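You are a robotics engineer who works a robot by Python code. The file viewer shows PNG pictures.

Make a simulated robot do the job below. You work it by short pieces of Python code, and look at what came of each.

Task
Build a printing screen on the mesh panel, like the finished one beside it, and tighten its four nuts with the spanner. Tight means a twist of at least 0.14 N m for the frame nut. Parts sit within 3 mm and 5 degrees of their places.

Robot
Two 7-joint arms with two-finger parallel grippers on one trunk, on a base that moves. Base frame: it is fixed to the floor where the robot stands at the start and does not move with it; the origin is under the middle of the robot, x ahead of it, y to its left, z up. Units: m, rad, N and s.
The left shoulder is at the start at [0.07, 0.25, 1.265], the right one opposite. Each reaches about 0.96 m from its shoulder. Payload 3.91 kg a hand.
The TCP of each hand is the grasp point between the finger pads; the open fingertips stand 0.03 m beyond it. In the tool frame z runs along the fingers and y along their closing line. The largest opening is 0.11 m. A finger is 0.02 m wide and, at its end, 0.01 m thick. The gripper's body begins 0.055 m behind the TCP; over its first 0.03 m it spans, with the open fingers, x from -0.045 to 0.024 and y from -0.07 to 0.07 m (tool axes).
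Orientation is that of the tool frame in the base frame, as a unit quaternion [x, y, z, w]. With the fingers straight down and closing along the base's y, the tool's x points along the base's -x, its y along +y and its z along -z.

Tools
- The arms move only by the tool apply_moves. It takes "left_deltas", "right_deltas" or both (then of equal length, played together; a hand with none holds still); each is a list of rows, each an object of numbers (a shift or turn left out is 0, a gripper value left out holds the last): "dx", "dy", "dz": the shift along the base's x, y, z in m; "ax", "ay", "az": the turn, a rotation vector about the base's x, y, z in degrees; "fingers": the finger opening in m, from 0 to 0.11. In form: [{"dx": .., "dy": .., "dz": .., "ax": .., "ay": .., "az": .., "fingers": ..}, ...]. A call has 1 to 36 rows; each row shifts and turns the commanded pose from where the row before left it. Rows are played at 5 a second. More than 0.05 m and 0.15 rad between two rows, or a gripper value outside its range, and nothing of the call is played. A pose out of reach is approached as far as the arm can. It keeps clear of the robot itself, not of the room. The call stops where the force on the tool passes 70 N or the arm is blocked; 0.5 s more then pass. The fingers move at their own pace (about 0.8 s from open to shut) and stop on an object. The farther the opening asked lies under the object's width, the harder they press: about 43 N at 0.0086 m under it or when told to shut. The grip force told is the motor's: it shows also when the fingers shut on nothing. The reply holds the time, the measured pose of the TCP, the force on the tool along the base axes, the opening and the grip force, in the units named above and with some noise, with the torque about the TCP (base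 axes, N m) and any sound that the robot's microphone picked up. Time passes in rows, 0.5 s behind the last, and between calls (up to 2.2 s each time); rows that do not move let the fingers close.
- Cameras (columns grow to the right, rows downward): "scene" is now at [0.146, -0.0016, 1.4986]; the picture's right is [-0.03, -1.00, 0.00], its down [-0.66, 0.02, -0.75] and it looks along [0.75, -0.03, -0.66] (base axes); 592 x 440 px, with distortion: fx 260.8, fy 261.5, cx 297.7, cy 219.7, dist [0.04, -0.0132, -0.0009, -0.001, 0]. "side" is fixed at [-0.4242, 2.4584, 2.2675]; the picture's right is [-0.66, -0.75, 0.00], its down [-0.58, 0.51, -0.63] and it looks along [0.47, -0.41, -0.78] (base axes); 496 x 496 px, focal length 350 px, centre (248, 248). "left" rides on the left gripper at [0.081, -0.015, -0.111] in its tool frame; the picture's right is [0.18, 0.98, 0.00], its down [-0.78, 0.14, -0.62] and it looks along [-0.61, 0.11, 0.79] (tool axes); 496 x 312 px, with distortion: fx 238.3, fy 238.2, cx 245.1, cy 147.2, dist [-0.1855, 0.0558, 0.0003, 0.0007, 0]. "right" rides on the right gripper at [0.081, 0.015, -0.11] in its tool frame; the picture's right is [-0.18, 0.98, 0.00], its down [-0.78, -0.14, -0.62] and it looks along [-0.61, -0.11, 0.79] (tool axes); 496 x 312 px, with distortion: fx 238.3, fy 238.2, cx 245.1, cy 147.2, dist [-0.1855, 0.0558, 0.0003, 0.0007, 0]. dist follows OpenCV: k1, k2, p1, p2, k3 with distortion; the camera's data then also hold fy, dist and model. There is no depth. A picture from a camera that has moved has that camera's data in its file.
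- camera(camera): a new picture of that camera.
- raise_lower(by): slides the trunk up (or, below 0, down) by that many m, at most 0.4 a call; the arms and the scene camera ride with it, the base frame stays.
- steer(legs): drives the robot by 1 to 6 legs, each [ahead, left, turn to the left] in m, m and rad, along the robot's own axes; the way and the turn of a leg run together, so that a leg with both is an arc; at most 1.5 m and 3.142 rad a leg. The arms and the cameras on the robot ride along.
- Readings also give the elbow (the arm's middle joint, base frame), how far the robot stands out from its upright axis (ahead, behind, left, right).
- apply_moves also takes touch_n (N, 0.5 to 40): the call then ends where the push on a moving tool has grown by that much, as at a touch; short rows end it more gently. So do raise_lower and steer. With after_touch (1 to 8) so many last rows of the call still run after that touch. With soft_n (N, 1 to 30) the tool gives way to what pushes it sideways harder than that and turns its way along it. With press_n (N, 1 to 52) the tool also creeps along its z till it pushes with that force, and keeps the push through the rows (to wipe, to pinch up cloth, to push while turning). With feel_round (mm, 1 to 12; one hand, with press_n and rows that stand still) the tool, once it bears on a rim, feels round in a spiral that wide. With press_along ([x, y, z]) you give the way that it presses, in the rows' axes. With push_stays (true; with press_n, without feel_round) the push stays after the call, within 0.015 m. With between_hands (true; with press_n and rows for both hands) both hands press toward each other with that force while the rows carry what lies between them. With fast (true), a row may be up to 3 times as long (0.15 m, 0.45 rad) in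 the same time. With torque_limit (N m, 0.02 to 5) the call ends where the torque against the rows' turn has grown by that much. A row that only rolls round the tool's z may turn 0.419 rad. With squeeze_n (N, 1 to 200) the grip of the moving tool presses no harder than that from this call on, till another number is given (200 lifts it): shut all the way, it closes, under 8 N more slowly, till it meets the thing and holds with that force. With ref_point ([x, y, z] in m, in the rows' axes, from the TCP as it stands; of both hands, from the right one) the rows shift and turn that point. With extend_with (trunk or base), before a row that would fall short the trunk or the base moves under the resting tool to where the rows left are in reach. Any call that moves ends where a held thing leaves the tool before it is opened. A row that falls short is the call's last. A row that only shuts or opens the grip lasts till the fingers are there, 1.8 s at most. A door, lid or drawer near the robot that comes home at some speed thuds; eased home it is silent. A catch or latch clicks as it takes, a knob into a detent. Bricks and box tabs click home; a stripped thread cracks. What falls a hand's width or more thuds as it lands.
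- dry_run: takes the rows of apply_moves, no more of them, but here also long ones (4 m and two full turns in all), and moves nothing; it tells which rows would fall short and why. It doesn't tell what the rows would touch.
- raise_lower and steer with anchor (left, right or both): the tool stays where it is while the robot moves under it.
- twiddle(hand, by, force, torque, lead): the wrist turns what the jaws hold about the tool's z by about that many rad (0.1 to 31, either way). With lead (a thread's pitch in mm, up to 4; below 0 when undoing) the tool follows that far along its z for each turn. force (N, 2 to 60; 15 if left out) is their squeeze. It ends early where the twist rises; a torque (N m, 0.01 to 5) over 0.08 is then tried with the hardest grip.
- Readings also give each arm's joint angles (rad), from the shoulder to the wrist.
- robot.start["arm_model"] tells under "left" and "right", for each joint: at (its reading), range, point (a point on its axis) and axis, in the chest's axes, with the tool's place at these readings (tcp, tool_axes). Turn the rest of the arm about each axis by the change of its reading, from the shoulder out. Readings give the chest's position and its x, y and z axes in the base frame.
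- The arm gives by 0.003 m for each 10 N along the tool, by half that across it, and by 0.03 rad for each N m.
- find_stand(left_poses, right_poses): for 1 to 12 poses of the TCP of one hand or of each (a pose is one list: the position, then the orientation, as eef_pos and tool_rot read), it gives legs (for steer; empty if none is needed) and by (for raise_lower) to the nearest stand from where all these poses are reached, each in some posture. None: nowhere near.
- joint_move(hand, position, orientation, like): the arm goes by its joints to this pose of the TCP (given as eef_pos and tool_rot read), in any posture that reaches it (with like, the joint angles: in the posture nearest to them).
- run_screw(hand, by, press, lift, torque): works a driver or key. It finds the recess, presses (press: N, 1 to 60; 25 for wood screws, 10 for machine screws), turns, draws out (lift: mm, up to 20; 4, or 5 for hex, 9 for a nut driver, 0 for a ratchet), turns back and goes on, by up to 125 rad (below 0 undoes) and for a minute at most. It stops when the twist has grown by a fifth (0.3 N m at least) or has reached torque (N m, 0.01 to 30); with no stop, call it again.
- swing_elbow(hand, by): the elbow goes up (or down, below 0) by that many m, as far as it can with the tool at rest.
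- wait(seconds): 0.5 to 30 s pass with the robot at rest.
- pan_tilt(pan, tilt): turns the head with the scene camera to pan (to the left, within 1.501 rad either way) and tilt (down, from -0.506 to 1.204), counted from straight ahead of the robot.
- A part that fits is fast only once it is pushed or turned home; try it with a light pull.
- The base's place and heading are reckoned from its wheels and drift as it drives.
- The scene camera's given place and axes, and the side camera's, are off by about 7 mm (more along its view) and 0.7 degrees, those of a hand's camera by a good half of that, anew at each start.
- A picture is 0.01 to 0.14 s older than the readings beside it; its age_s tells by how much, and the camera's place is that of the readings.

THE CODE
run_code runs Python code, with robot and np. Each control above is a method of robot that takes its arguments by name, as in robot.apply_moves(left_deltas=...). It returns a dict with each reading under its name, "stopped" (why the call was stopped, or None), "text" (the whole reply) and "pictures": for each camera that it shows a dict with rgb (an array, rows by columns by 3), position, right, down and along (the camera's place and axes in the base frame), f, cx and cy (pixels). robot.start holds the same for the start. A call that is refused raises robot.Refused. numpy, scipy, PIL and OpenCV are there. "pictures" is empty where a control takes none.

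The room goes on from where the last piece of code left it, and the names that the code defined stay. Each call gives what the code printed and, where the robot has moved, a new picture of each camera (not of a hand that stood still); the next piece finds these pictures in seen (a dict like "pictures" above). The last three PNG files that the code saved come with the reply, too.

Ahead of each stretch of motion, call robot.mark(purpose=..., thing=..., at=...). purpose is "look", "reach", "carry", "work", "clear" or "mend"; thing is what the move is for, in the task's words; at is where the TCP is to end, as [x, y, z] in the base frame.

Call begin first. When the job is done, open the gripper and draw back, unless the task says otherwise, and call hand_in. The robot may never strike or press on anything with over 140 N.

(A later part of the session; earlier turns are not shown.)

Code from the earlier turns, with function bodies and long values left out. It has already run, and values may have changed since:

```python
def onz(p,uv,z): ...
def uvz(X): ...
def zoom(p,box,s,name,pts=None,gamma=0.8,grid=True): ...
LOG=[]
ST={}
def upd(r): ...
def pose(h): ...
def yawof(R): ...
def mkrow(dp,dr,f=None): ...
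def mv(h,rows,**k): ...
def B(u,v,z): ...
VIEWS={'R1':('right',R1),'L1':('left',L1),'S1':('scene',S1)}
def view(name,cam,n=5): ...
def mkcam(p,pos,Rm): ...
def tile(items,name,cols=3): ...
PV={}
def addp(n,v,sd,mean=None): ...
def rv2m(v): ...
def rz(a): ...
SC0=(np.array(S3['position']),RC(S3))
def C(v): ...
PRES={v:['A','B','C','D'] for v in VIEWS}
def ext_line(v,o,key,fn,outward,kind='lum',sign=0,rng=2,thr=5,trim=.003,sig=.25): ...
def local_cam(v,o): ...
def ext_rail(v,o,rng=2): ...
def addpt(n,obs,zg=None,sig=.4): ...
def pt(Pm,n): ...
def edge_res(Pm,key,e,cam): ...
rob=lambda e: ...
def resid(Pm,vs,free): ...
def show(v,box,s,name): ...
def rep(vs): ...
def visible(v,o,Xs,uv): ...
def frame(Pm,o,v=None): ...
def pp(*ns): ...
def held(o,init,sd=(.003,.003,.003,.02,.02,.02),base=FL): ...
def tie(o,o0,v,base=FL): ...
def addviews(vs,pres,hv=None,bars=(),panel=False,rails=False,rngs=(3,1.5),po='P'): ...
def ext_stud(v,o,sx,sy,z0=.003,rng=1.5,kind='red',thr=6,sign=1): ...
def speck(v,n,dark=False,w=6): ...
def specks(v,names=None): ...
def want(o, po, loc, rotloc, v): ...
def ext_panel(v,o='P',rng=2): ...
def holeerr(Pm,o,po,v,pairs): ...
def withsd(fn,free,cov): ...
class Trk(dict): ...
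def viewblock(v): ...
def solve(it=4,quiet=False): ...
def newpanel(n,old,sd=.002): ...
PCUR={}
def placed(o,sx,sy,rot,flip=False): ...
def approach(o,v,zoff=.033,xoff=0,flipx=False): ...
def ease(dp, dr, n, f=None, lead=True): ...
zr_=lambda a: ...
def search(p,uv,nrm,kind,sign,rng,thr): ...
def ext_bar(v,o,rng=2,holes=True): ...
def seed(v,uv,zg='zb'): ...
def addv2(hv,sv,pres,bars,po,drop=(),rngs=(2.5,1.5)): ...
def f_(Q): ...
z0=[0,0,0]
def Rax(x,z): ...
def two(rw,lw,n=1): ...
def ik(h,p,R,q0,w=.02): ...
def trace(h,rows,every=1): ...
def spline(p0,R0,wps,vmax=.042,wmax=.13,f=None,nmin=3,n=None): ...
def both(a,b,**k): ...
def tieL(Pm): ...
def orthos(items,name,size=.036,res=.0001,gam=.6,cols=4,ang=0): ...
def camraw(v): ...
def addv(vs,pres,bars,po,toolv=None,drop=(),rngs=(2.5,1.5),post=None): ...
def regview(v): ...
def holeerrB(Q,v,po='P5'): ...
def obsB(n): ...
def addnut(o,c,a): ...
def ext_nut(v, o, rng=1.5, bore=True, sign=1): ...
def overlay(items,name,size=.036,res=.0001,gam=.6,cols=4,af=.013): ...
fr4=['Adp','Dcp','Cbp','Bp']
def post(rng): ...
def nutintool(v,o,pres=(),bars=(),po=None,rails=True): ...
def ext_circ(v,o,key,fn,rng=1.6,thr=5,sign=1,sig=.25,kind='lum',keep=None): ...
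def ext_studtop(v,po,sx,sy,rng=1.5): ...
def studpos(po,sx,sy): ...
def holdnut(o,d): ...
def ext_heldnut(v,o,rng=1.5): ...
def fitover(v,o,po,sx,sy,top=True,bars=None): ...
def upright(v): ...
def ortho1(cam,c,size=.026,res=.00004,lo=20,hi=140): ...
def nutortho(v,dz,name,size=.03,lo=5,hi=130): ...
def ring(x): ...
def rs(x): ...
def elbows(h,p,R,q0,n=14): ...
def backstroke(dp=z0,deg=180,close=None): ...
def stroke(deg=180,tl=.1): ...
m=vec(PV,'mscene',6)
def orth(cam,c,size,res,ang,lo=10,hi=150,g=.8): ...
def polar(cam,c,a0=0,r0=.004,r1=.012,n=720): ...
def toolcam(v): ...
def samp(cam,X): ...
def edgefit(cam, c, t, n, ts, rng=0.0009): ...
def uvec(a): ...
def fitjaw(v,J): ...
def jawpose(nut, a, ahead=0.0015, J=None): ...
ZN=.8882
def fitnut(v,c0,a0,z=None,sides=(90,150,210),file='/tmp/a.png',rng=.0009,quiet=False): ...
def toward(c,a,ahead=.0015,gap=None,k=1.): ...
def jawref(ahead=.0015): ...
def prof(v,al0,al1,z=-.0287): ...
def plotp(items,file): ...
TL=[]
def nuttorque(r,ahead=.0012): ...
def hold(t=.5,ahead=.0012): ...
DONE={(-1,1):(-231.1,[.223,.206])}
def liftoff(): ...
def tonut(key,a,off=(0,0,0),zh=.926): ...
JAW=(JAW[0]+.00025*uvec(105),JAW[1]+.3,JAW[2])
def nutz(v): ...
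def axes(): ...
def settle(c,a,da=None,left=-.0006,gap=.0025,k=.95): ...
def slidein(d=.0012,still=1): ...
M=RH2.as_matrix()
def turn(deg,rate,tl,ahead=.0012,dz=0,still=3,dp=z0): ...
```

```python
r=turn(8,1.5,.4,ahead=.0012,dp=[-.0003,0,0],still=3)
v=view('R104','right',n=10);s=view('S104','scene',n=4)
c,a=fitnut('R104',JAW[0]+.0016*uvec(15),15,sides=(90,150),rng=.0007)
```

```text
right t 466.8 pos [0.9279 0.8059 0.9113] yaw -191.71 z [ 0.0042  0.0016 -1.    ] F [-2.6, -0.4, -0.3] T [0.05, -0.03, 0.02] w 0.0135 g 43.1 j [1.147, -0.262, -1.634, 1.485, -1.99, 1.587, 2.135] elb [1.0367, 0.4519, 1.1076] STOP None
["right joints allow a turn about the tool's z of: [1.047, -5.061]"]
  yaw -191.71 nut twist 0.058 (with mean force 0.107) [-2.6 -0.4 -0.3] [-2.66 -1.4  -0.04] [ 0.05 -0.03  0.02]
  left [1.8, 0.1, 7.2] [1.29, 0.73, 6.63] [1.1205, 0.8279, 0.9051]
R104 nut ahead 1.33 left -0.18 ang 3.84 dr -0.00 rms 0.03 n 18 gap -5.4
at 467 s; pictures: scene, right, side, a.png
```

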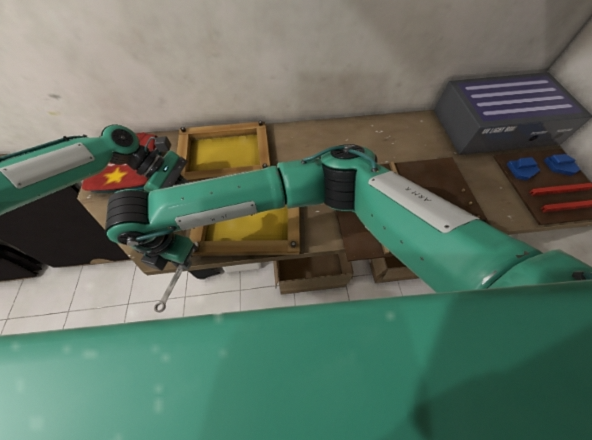

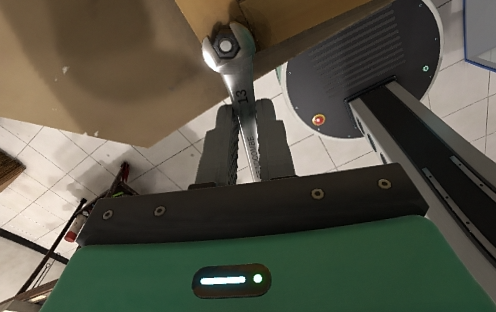

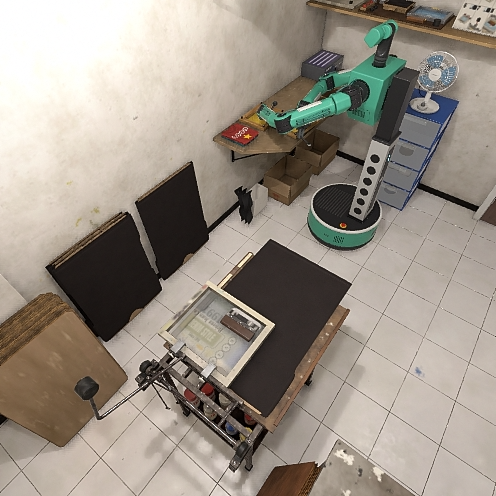

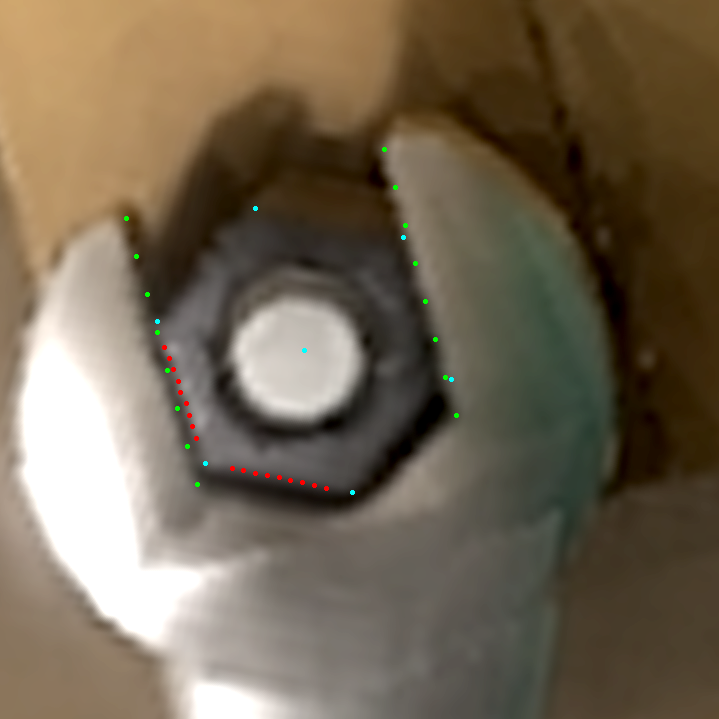

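```python
ks=set()
for l in LOG: ks|=set(l.keys())
print([k for k in ks if not k.startswith(('left_','right_'))])
print(set(x.split(':')[0] for l in LOG[-40:] for x in l['text'].split('\n')))
r=turn(14,2.,.4,ahead=.0013,dp=[-.0003,0,0],still=3)
v=view('R105','right',n=10);s=view('S105','scene',n=4)
```

```text
['text', "right joints allow a turn about the tool's z of", 'chest position', 'time', 'stopped in row 6 (left hand)', 'stopped in row 28 (right hand)', 'fingers rolled', 'stopped in row 12 (right hand)', "left joints allow a turn about the tool's z of", 'stopped', 'stopped in row 5 (right hand)', 'strokes', 'head pan, tilt', 'robot x, y, heading', 'chest axes', 'stopped in row 7 (right hand)', 'trunk travel left (down, up)', 'stands out']
{'left_width', 'right_width', "right joints allow a turn about the tool's z of", 'right_elbow', 'chest position', 'left_still pressing with', 'time', 'fingers rolled', 'right_torque', 'right_joint angles', 'right_mean force', 'right_contact_force', 'left_torque', "left joints allow a turn about the tool's z of", 'left_elbow', 'left_mean force', 'stopped', 'right_eef_pos', 'left_grip_force', 'left_eef_pos', 'strokes', 'head pan, tilt', 'left_joint angles', 'right_tool_rot', 'robot x, y, heading', 'left_contact_force', 'chest axes', 'right_grip_force', 'stopped in row 7 (right hand)', 'trunk travel left (down, up)', 'stands out', 'left_tool_rot', 'right_still pressing with'}
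right t 470.3 pos [0.9301 0.819  0.9105] yaw -205.65 z [ 0.0043  0.0011 -1.    ] F [0.0, 0.5, 0.2] T [0.05, 0.01, 0.07] w 0.0135 g 43.6 j [1.122, -0.286, -1.607, 1.438, -2.016, 1.602, 2.347] elb [1.0324, 0.4606, 1.1003] STOP None
["right joints allow a turn about the tool's z of: [0.698, -5.411]"]
  yaw -205.65 nut twist 0.047 (with mean force 0.084) [0.  0.5 0.2] [-0.77  0.   -0.89] [0.05 0.01 0.07]
  left [1.7, -0.3, 7.2] [1.45, 0.24, 7.26] [1.1204, 0.8279, 0.9051]
at 470 s; pictures: scene, right, side
```

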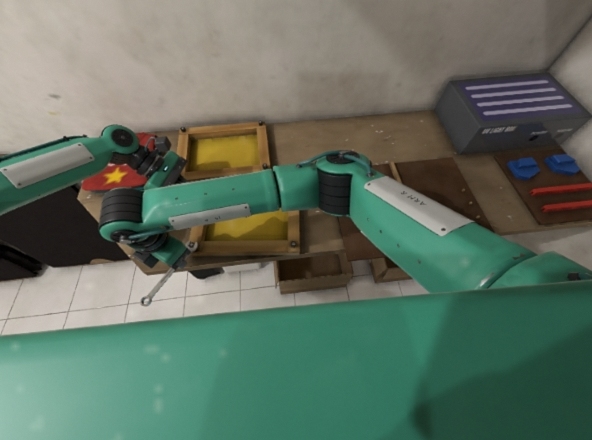

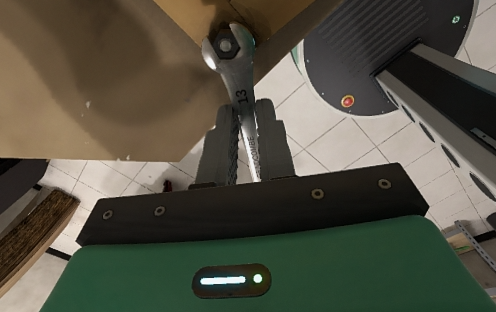

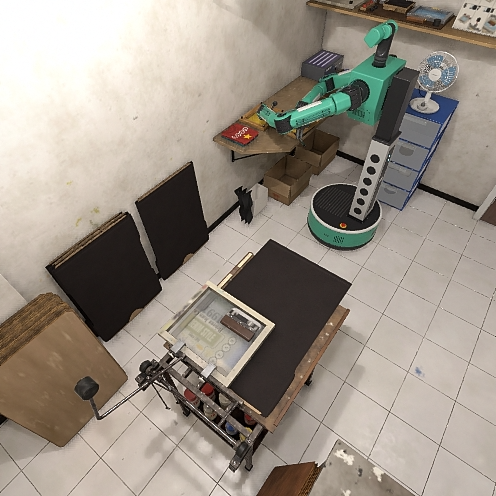

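```python
l=view('L105','left',n=24);v=view('R105','right',n=24)
zoom(l,(370,70,450,140),14,'/tmp/a.png')
f=tile([(VIEWS[n][1],(200,14,256,74),8) for n in('R81','R86','R91','R94','R100','R105')],'/tmp/b.png')
print([(round(t,1),round(y,1),round(a,3),round(b,3)) for t,y,a,b in TL])
```

```text
[(411.3, np.float64(-176.8), np.float64(0.111), np.float64(0.111)), (413.9, np.float64(-188.8), np.float64(0.06), np.float64(0.096)), (416.0, np.float64(-201.2), np.float64(0.006), np.float64(0.006)), (418.0, np.float64(-210.9), np.float64(0.126), np.float64(0.133)), (420.7, np.float64(-231.1), np.float64(0.263), np.float64(0.223)), (421.2, np.float64(-231.1), np.float64(0.223), np.float64(0.206)), (422.6, np.float64(-227.3), np.float64(0.058), np.float64(0.058)), (426.0, np.float64(-127.2), np.float64(0.022), np.float64(0.022)), (434.4, np.float64(-183.8), np.float64(0.03), np.float64(0.027)), (437.9, np.float64(-208.6), np.float64(0.11), np.float64(0.141)), (442.0, np.float64(-230.4), np.float64(0.246), np.float64(0.266)), (443.5, np.float64(-226.9), np.float64(0.055), np.float64(0.055)), (448.8, np.float64(-93.9), np.float64(-0.015), np.float64(-0.015)), (458.9, np.float64(-128.3), np.float64(0.05), np.float64(0.076)), (461.8, np.float64(-163.4), np.float64(0.126), np.float64(0.116)), (464.7, np.float64(-183.6), np.float64(0.056), np.float64(0.117)), (466.8, np.float64(-191.7), np.float64(0.058), np.float64(0.107)), (470.3, np.float64(-205.7), np.float64(0.047), np.float64(0.084))]
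at 470 s; pictures: a.png, t.png, b.png
```

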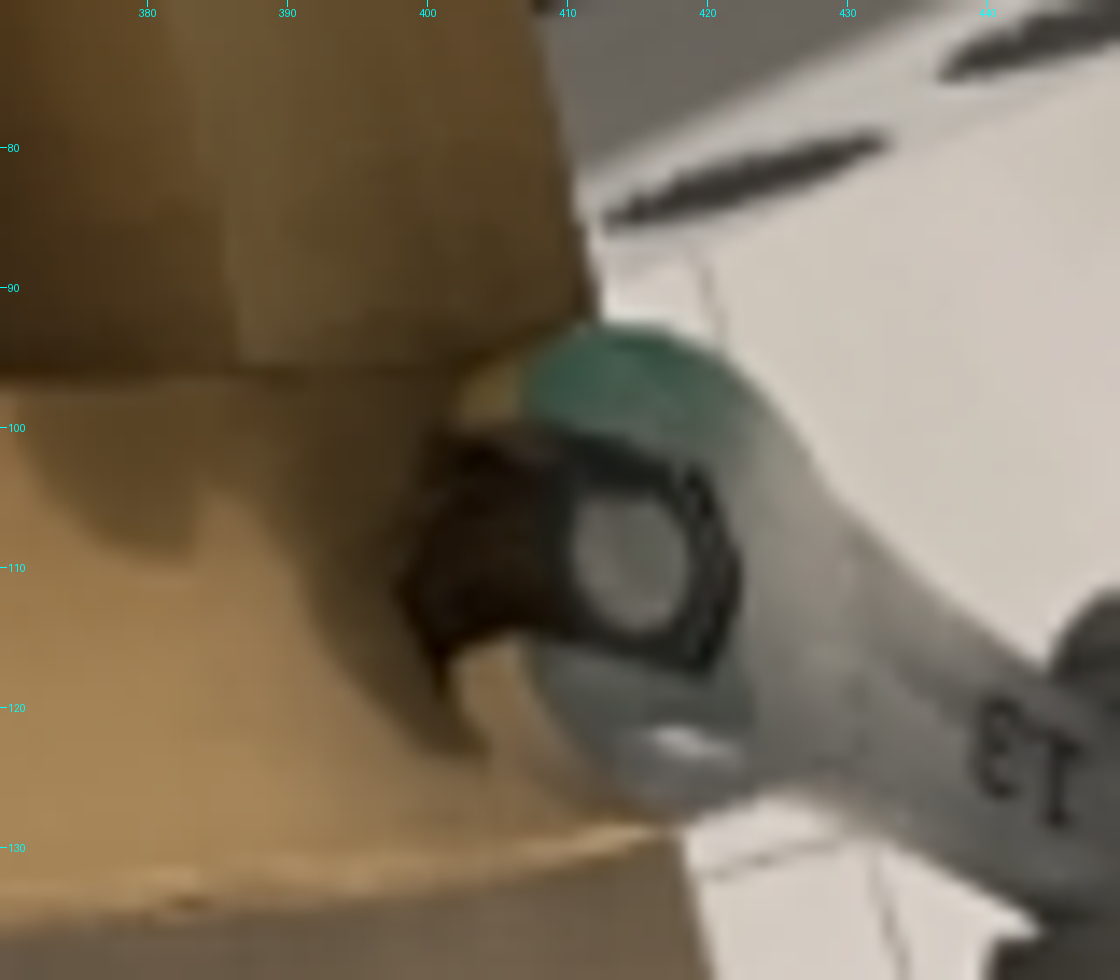

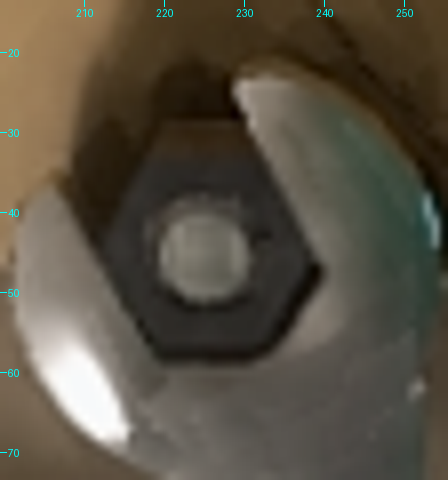

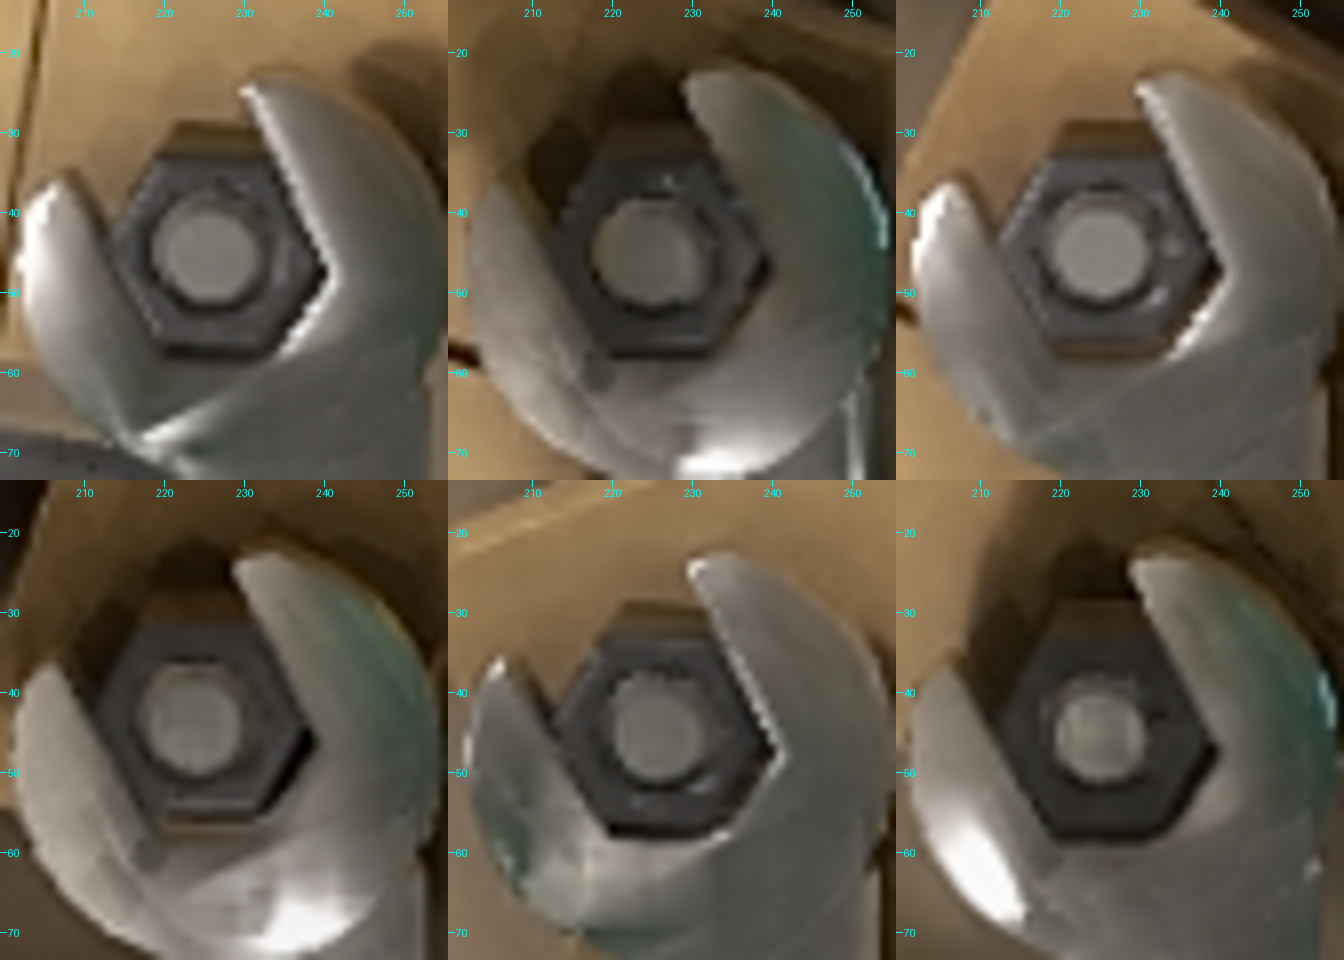

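```python
y0=yawof(pose('right')[1])
r=mv('right',[mkrow(z0,[0,0,-.5])]*8,ref_point=jawref(.0013),torque_limit=.1);nuttorque(r,.0013);print(yawof(pose('right')[1])-y0)
```

```text
right t 471.4 pos [0.931  0.8184 0.9094] yaw -206.24 z [ 0.0043  0.001  -1.    ] F [0.3, 1.0, -0.9] T [0.01, -0.01, 0.02] w 0.0135 g 42.9 j [1.122, -0.288, -1.607, 1.435, -2.016, 1.604, 2.356] elb [1.0324, 0.4606, 1.1003] STOP stopped in row 4 (right hand): the torque grew by the amount asked; the commanded pose is now the measured one
["right joints allow a turn about the tool's z of: [0.698, -5.411]", 'stopped in row 4 (right hand): the torque grew by the amount asked; the commanded pose is now the measured one']
  yaw -206.24 nut twist -0.031 (with mean force -0.031) [ 0.3  1.  -0.9] [ 0.3  1.  -0.9] [ 0.01 -0.01  0.02]
-0.5840419509446519
at 471 s; pictures: scene, side
```

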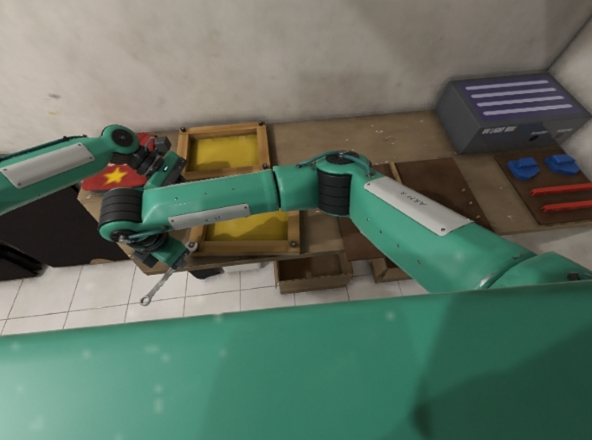

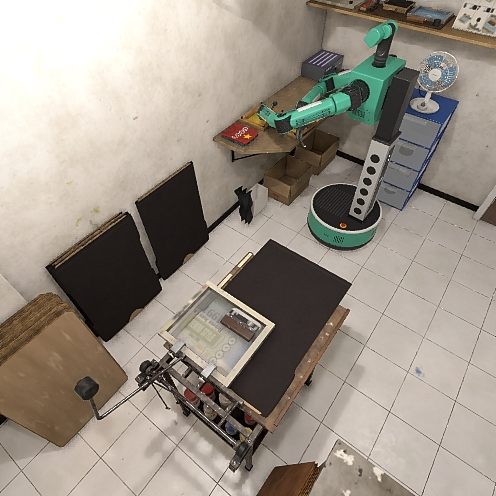

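```python
y0=yawof(pose('right')[1])
r=mv('right',[mkrow(z0,[0,0,-.5])]*14,ref_point=jawref(.0013),torque_limit=.2);nuttorque(r,.0013);print(yawof(pose('right')[1])-y0,r['left_contact_force'])
```

```text
right t 472.6 pos [0.9305 0.8197 0.9105] yaw -207.43 z [ 0.0034 -0.0029 -1.    ] F [0.4, -0.3, -1.6] T [0.02, -0.05, -0.01] w 0.0135 g 42.8 j [1.121, -0.291, -1.606, 1.431, -2.018, 1.606, 2.374] elb [1.0277, 0.46, 1.0974] STOP stopped in row 4 (right hand): the torque grew by the amount asked; the commanded pose is now the measured one
["right joints allow a turn about the tool's z of: [0.698, -5.411]", 'stopped in row 4 (right hand): the torque grew by the amount asked; the commanded pose is now the measured one']
  yaw -207.43 nut twist -0.005 (with mean force -0.005) [ 0.4 -0.3 -1.6] [ 0.4 -0.3 -1.6] [ 0.02 -0.05 -0.01]
-1.1950552286814968 [1.4, -0.6, 6.0]
at 473 s; pictures: scene, side
```

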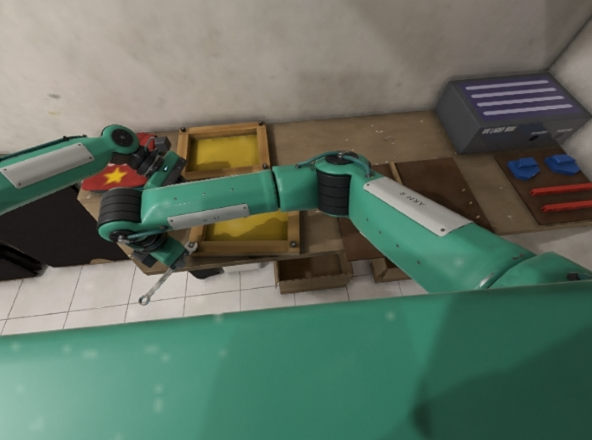

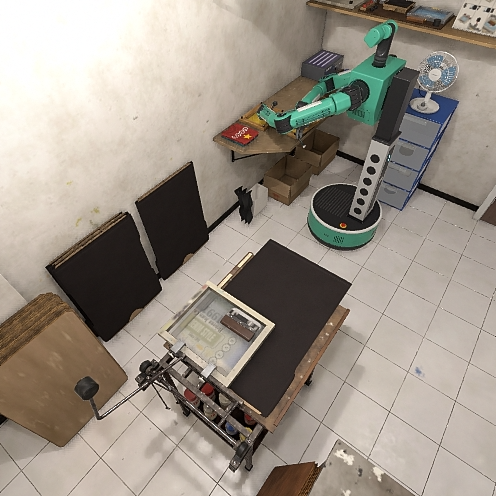

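```python
y0=yawof(pose('right')[1])
r=mv('right',[mkrow(z0,[0,0,-1.5])]*2,ref_point=jawref(.0013),torque_limit=.45);nuttorque(r,.0013);print(yawof(pose('right')[1])-y0,r['left_contact_force'])
hold(.5,.0013);print(ST['left_contact_force'],ST['left_mean force'])
v=view('R106','right',n=24);s=view('S106','scene',n=8)
f=tile([(VIEWS[n][1],(200,14,256,74),10) for n in('R105','R106')],'/tmp/b.png',cols=2)
```

```text
right t 473.3 pos [0.9313 0.823  0.9113] yaw -209.66 z [ 0.0014 -0.0024 -1.    ] F [-1.3, 1.0, -1.1] T [0.0, -0.02, 0.24] w 0.0135 g 43.2 j [1.117, -0.297, -1.6, 1.417, -2.019, 1.607, 2.403] elb [1.0266, 0.4651, 1.0989] STOP None
["right joints allow a turn about the tool's z of: [0.698, -5.411]"]
  yaw -209.66 nut twist 0.224 (with mean force 0.224) [-1.3  1.  -1.1] [-1.3  1.  -1.1] [ 0.   -0.02  0.24]
-2.2232535747634756 [-0.4, -0.4, 7.0]
  yaw -209.91 nut twist 0.057 (with mean force 0.081) [-2.6  1.6 -0.9] [-2.3   0.91 -0.44] [0.04 0.03 0.07]
[-0.3, -0.2, 5.4] [0.11, 0.18, 6.37]
at 474 s; pictures: scene, right, side, t.png, b.png
```

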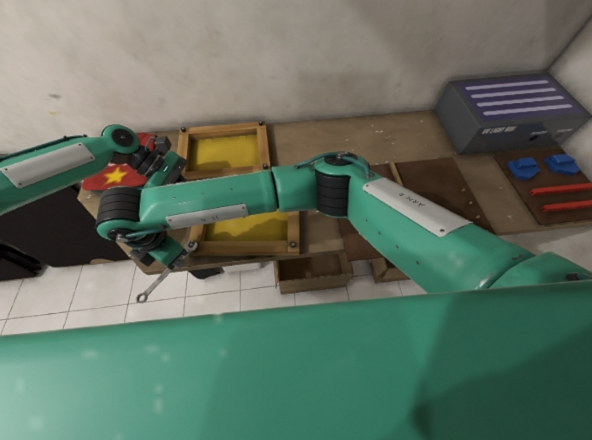

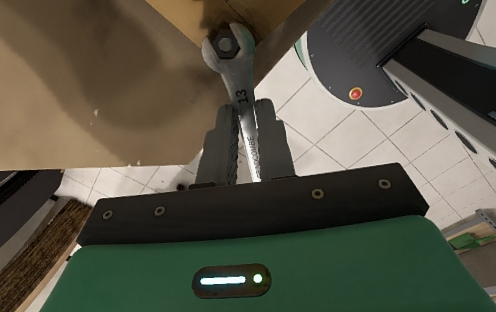

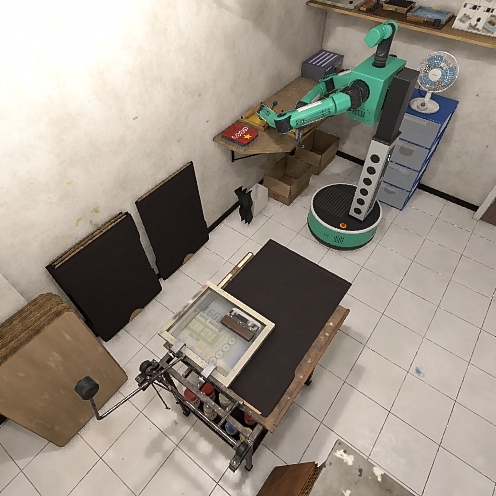

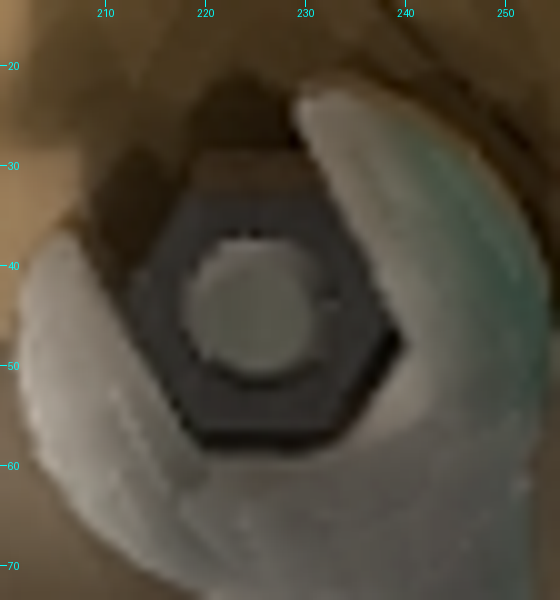

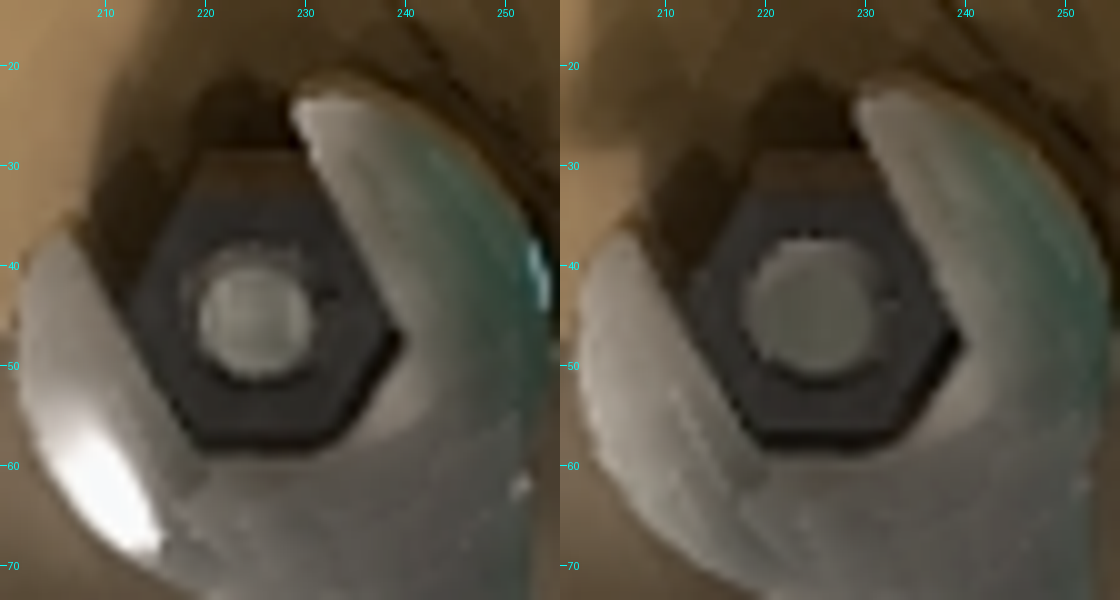

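```python
mv('left',[mkrow([0,0,.005],z0)])
l0=view('L107','left',n=12);s=view('S107','scene',n=8);y0=yawof(pose('right')[1]);nuttorque(LOG[-1],.0013)
r=mv('right',[mkrow(z0,[0,0,-2.5])]*2,ref_point=jawref(.0013),torque_limit=.4);nuttorque(r,.0013);print(yawof(pose('right')[1])-y0,r['left_contact_force'])
hold(.5,.0013)
l1=view('L108','left',n=12);s=view('S108','scene',n=8);v=view('R108','right',n=12)
f=tile([(VIEWS[n][1],(130,90,230,170),6) for n in('L107','L108')],'/tmp/b.png',cols=2)
f=tile([(VIEWS[n][1],(250,170,320,260),7) for n in('S107','S108')],'/tmp/a.png',cols=2)
```

```text
left t 474.2 pos [1.1218 0.8283 0.9067] yaw 81.31 z [-0.1069 -0.7002 -0.7059] F [0.2, 0.3, 0.7] T [0.0, -0.01, 0.01] w 0.0 g 33.2 j [1.161, 0.901, -1.536, 1.515, 2.157, -1.136, 1.573] elb [0.8169, 1.1015, 1.1568] STOP None
["left joints allow a turn about the tool's z of: [4.712, -1.745]"]
  yaw -210.02 nut twist 0.015 (with mean force 0.015) [-1.4  2.4 -1.9] [-1.4  2.4 -1.9] [0.08 0.03 0.09]
right t 474.9 pos [0.9331 0.8259 0.9104] yaw -215.28 z [ 0.0013 -0.0025 -1.    ] F [0.6, 0.8, -0.6] T [-0.01, 0.01, 0.08] w 0.0135 g 43.1 j [1.108, -0.304, -1.59, 1.403, -2.03, 1.616, 2.491] elb [1.023, 0.4649, 1.0954] STOP None
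["right joints allow a turn about the tool's z of: [0.524, -5.585]"]
  yaw -215.28 nut twist 0.031 (with mean force 0.031) [ 0.6  0.8 -0.6] [ 0.6  0.8 -0.6] [-0.01  0.01  0.08]
-5.257725958295026 [0.3, 0.7, -0.3]
  yaw -215.28 nut twist 0.049 (with mean force 0.039) [ 1.4 -0.6 -0.4] [ 0.13  0.42 -0.32] [-0.02 -0.02  0.06]
at 475 s; pictures: scene, right, left, side, b.png, t.png, a.png
```

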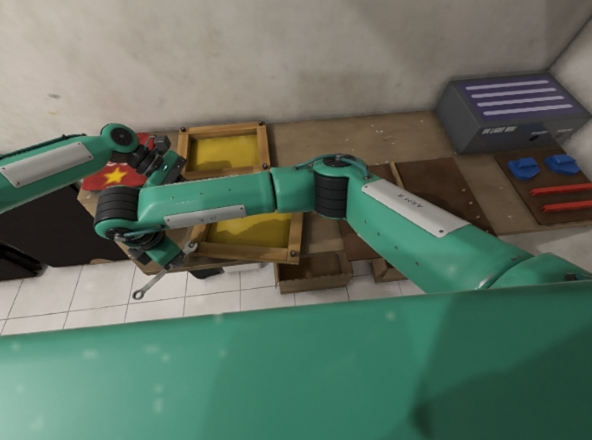

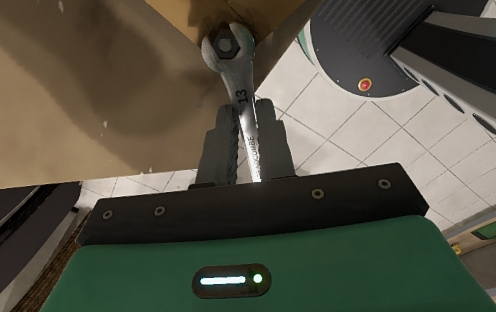

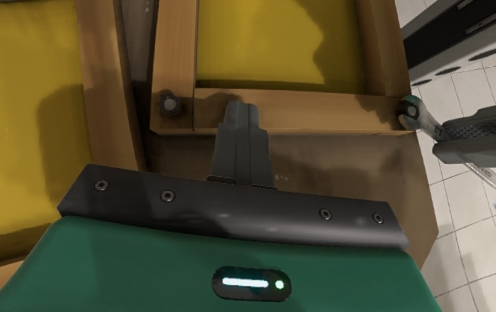

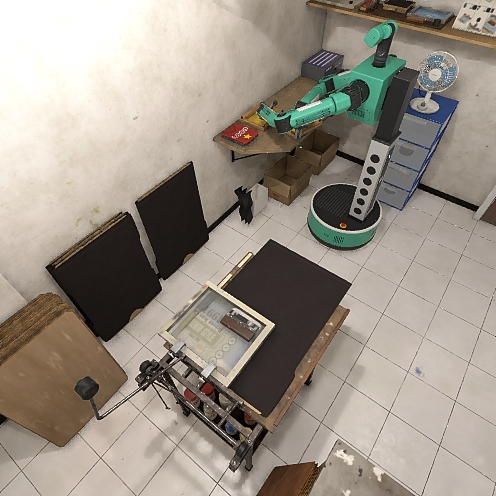

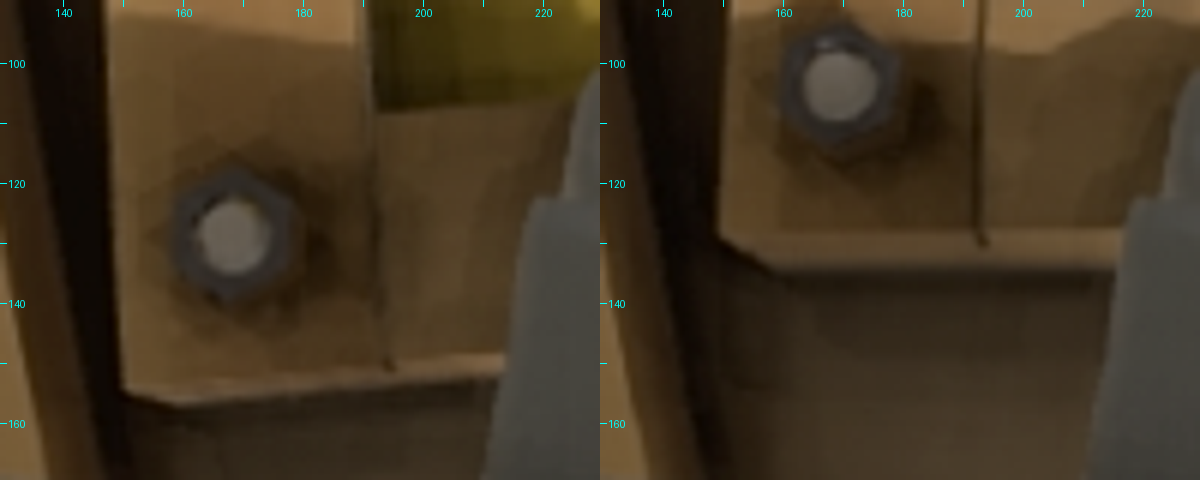

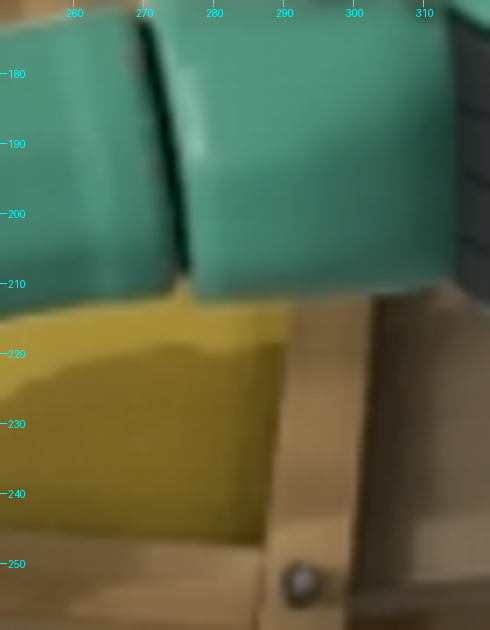

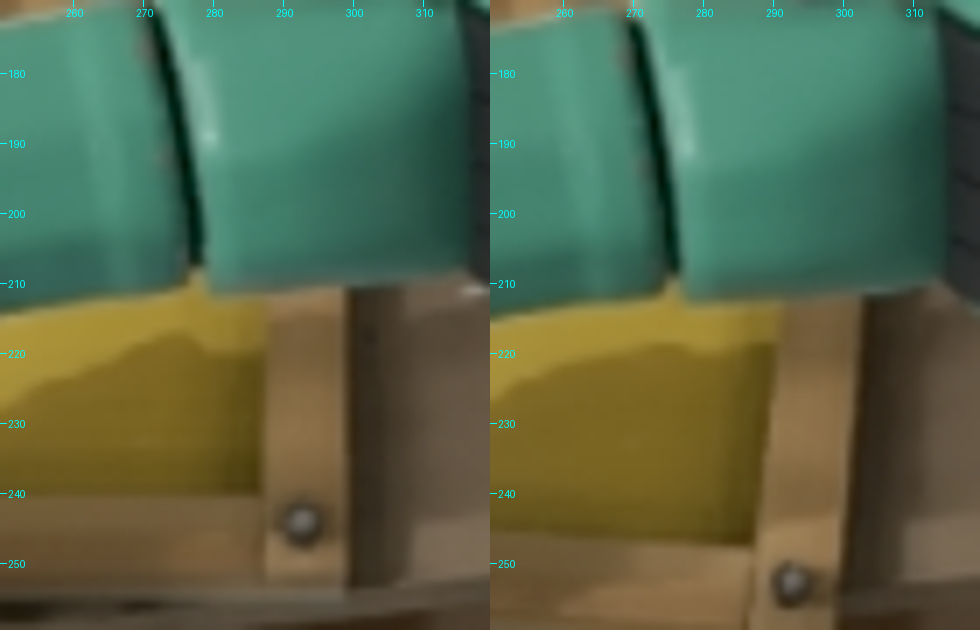

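```python
DONE[(1,1)]=(-209.7,[.224,'frame followed'])
nl=pose('right')[0]+np.array(jawref(.0013));cam=camraw('L108');fl=onz(cam,(169.5,103.5),ZN+.0005);print(nl,fl,np.linalg.norm((nl-fl)[:2]))
ang=np.degrees(np.arctan2(*(nl-fl)[[1,0]]))%360-90;print(ang)
ctr=(fl[:2]+nl[:2])/2-(rz(np.radians(ang))@np.array([PV['L']/2,0,0]))[:2]
addp('P11x',ctr[0],.003);addp('P11y',ctr[1],.003);addp('P11a',np.radians(ang),.02)
PCUR['L108']='P11';PRES['L108']=list(fr4);regview('L108')
for rng in (3,1.5):
    for b_ in fr4: ext_bar('L108',b_,rng)
    solve(quiet=True)
rep(['L108']);pp('Px','Py','Pa','P11x','P11y','P11a')
show('L108',(100,0,440,200),3,'/tmp/a.png')
for k in((1,1),(1,-1),(-1,1),(-1,-1)): print(k,uvz(studpos('P11',*k)),uvz(studpos('P',*k)))
# the model's near edge
print([uvz(onz(C('L108'),q,.8768)) for q in[(80,20),(92,130),(112,20),(130,130)]],[uvz(onz(C('L108'),q,.852)) for q in[(122,20),(142,130)]])
cs=mkcam(VIEWS['S108'][1],SC0[0]+m[:3],rv2m(m[3:])@SC0[1]);print(uvz(onz(cs,(292.5,252.3),ZN)))
```

```text
[0.9751 0.7997 0.8843] [1.1651 0.8006 0.8887] 0.19001073608240007
90.27435055167138
L108 [0.02 0.01 0.67] [-0.08  0.03  0.  ] Adp.side1:32:0.14/0.28 Adp.top-1:24:0.01/0.30 Dcp.side-1:51:-0.01/0.21 Dcp.end-1:5:-0.87/0.81 Bp.side-1:23:-0.01/0.14
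{'Px': (1085.45, 0.15), 'Py': (685.25, 0.15), 'Pa': (101.625, 0.041), 'P11x': (1070.33, 0.67), 'P11y': (674.99, 0.66), 'P11a': (90.063, 0.142)}
(1, 1) [1.11   0.599  0.8876] [1.1    0.5894 0.8876]
(1, -1) [1.2964 0.563  0.8876] [1.2898 0.5915 0.8876]
(-1, 1) [1.0626 0.3537 0.8876] [1.1027 0.3396 0.8876]
(-1, -1) [1.249  0.3177 0.8876] [1.2925 0.3417 0.8876]
[array([1.3584, 0.4761, 0.8768]), array([1.3561, 0.5669, 0.8768]), array([1.333 , 0.4819, 0.8768]), array([1.3286, 0.5726, 0.8768])] [array([1.3322, 0.464 , 0.852 ]), array([1.3265, 0.5683, 0.852 ])]
[1.0637 0.3526 0.8882]
at 475 s; pictures: a.png
```

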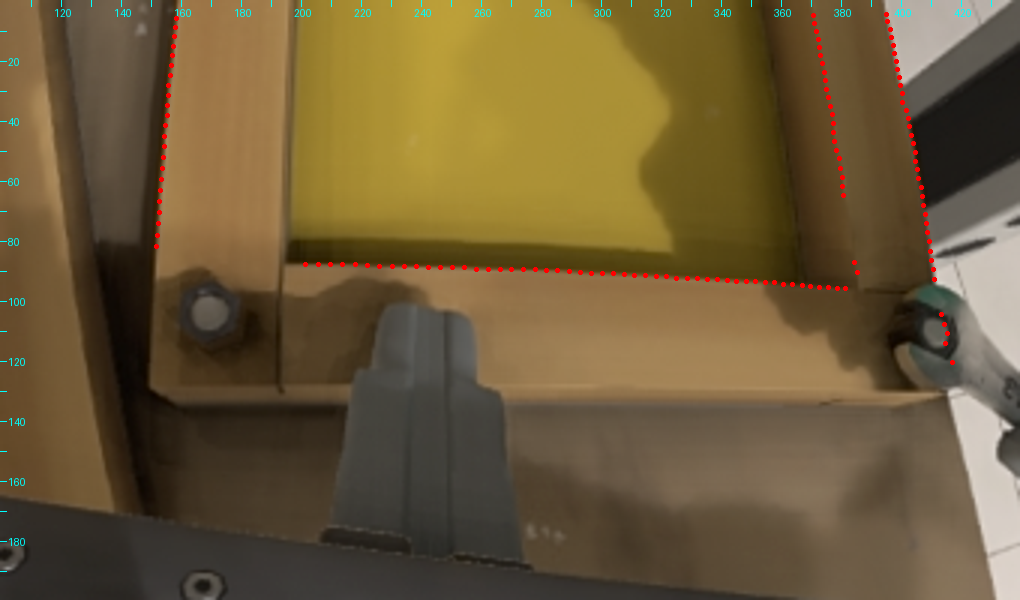

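```python
liftoff()
assert pose('right')[0][2]>.92
p,R=pose('right');nut=studpos('P11',-1,-1)
aFR=-127.3+np.degrees(PV['P11a']-PV['P6a'])+.3;print(aFR)
tg,yw=jawpose(nut,aFR+180,ahead=.0018);tg[2]=.927
dy=yw-yawof(R);print(tg,yw,dy);rv=zr_(dy)
rowsR=spline(p,R,[(p+(tg-p)*[.1,.1,0]+[0,0,.02],rv*.1),(p+(tg-p)*[.88,.88,1]+[0,0,.016],rv*.9),(tg,rv)],f=None,vmax=.035,wmax=.14)
Cp=B(1.168,.586,.8768);LT=Cp-(.03*M[:,2]-.01*M[:,0])
pl,Rl=pose('left');n=len(rowsR)
rl=spline(pl,Rl,[(pl+(LT-pl)*[.12,.12,0]+[0,0,.008],[0,0,0]),(pl+(LT-pl)*[.88,.88,0]+[0,0,.008],[0,0,0]),(LT+[0,0,.004],[0,0,0])],n=6)
rowsL=[mkrow(z0,z0)]*(n-len(rl))+rl;print(n,len(rl));trace('right',rowsR,6)
t_=robot.dry_run(right_deltas=rowsR,left_deltas=rowsL)['text'];print(t_)
assert 'every row' in t_
robot.mark(purpose='carry',thing='spanner',at=[float(tg[0]),float(tg[1]),.910])
r=both(rowsR,rowsL);nuttorque(r)
robot.mark(purpose='work',thing='printing screen',at=[float(x) for x in LT])
r=mv('left',[mkrow([0,0,-.002],z0)]+[mkrow(z0,z0)]*3,press_n=6,press_along=[0,0,-1],push_stays=True)
v=view('R109','right',n=16);s=view('S109','scene',n=6);l=view('L109','left',n=6)
a,fj=orth(toolcam('R109'),np.array([.049,0,nutz('R109')]),(.036,.036),.00005,0,10,200);a.save('/tmp/a.png')
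```

```text
right t 476.9 pos [0.9327 0.824  0.9226] yaw -211.43 z [ 0. -0. -1.] F [-0.1, 0.0, -0.9] T [-0.01, 0.0, 0.02] w 0.0135 g 42.5 j [1.129, -0.3, -1.58, 1.426, -2.011, 1.628, 2.438] elb [1.0238, 0.4604, 1.103] STOP None
["right joints allow a turn about the tool's z of: [0.698, -5.411]"]
  yaw -211.43 nut twist 0.022 (with mean force 0.022) [-0.1  0.  -0.9] [-0.1  0.  -0.9] [-0.01  0.    0.02]
-138.7361309755815
[1.122  0.5254 0.927 ] -153.72806083757456 57.706444042853974
12 6
right 0 [ 1.14 -0.27 -1.57  1.45 -1.99  1.63  2.39] err 0.000 elbow [1.1  0.25 1.11]
right 6 [ 1.25  0.19 -1.58  1.78 -1.9   1.57  1.69] err 0.000 elbow [1.13 0.07 1.14]
right 11 [ 1.28  0.5  -1.61  1.83 -1.87  1.47  1.07] err 0.000 elbow [ 1.1  -0.05  1.16]
every row is in reach
right t 479.8 pos [1.1248 0.5244 0.928 ] yaw -153.99 z [-0.0028  0.0034 -1.    ] F [0.2, -0.6, -0.7] T [-0.01, -0.03, -0.01] w 0.0135 g 42.9 j [1.278, 0.506, -1.595, 1.847, -1.866, 1.478, 1.077] elb [1.0868, 0.155, 1.1602] STOP None
["left joints allow a turn about the tool's z of: [4.712, -1.396]", "right joints allow a turn about the tool's z of: [2.269, -4.014]"]
left t 479.8 pos [1.0352 0.8111 0.9101] yaw 81.27 z [-0.1059 -0.697  -0.7092] F [0.5, 0.6, -0.1] T [-0.01, 0.01, -0.01] w 0.0 g 32.9 j [1.1, 1.065, -1.546, 1.812, 2.079, -1.018, 1.665] elb [0.7547, 1.1305, 1.169] STOP None
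["left joints allow a turn about the tool's z of: [4.712, -1.396]", "right joints allow a turn about the tool's z of: [2.269, -4.014]"]
  yaw -153.99 nut twist 0.021 (with mean force 0.021) [ 0.2 -0.6 -0.7] [ 0.2 -0.6 -0.7] [-0.01 -0.03 -0.01]
left t 480.7 pos [1.0349 0.8112 0.9045] yaw 81.27 z [-0.1062 -0.7015 -0.7047] F [-1.3, 0.3, 8.1] T [-0.09, 0.03, -0.05] w 0.0 g 32.8 j [1.089, 1.059, -1.545, 1.799, 2.08, -1.014, 1.653] elb [0.7556, 1.1285, 1.165] STOP None
["left joints allow a turn about the tool's z of: [4.712, -1.396]"]
at 481 s; pictures: scene, right, left, side, a.png
```

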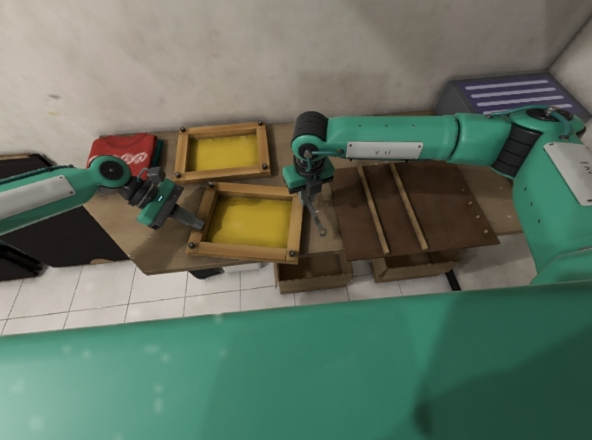

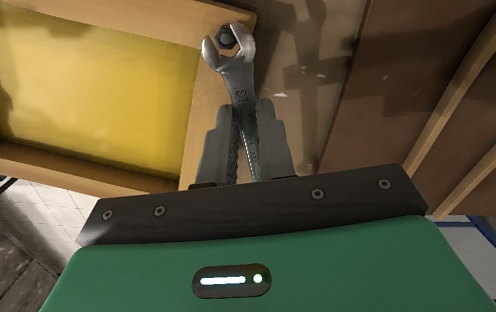

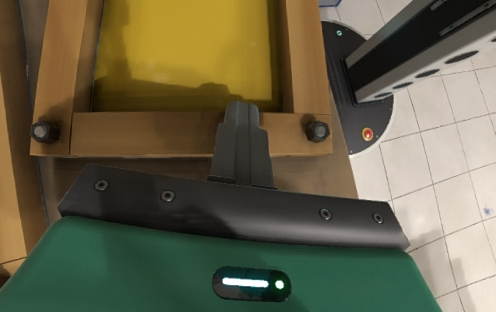

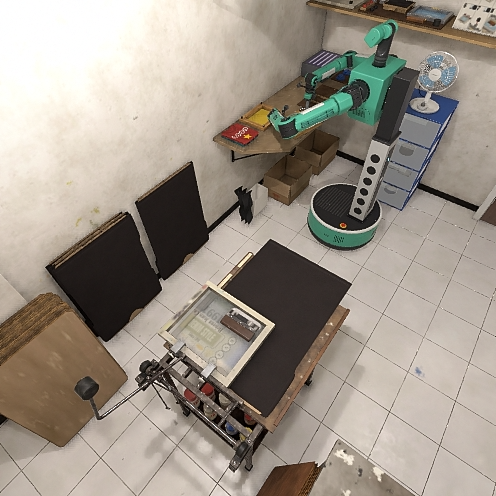

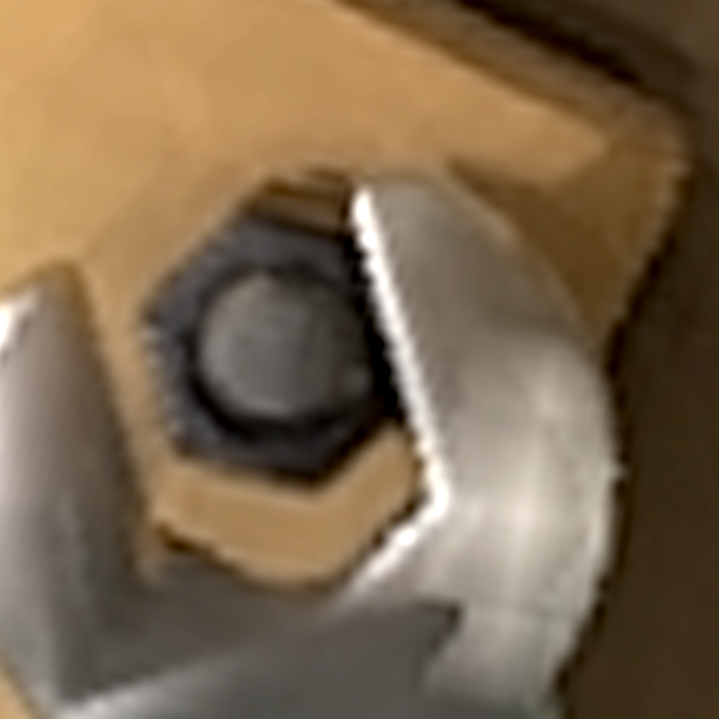

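```python
c,a=fitnut('R109',fj(272,345),15)
plotp([('R109',-.001,.003),('R109',.007,.009),('R76',-.001,.003),('R76',.007,.009)],'/tmp/b.png')
```

```text
R109 nut ahead 1.34 left 0.76 ang 0.23 dr -0.13 rms 0.25 n 23 gap 11.5
at 481 s; pictures: a.png, b.png
```

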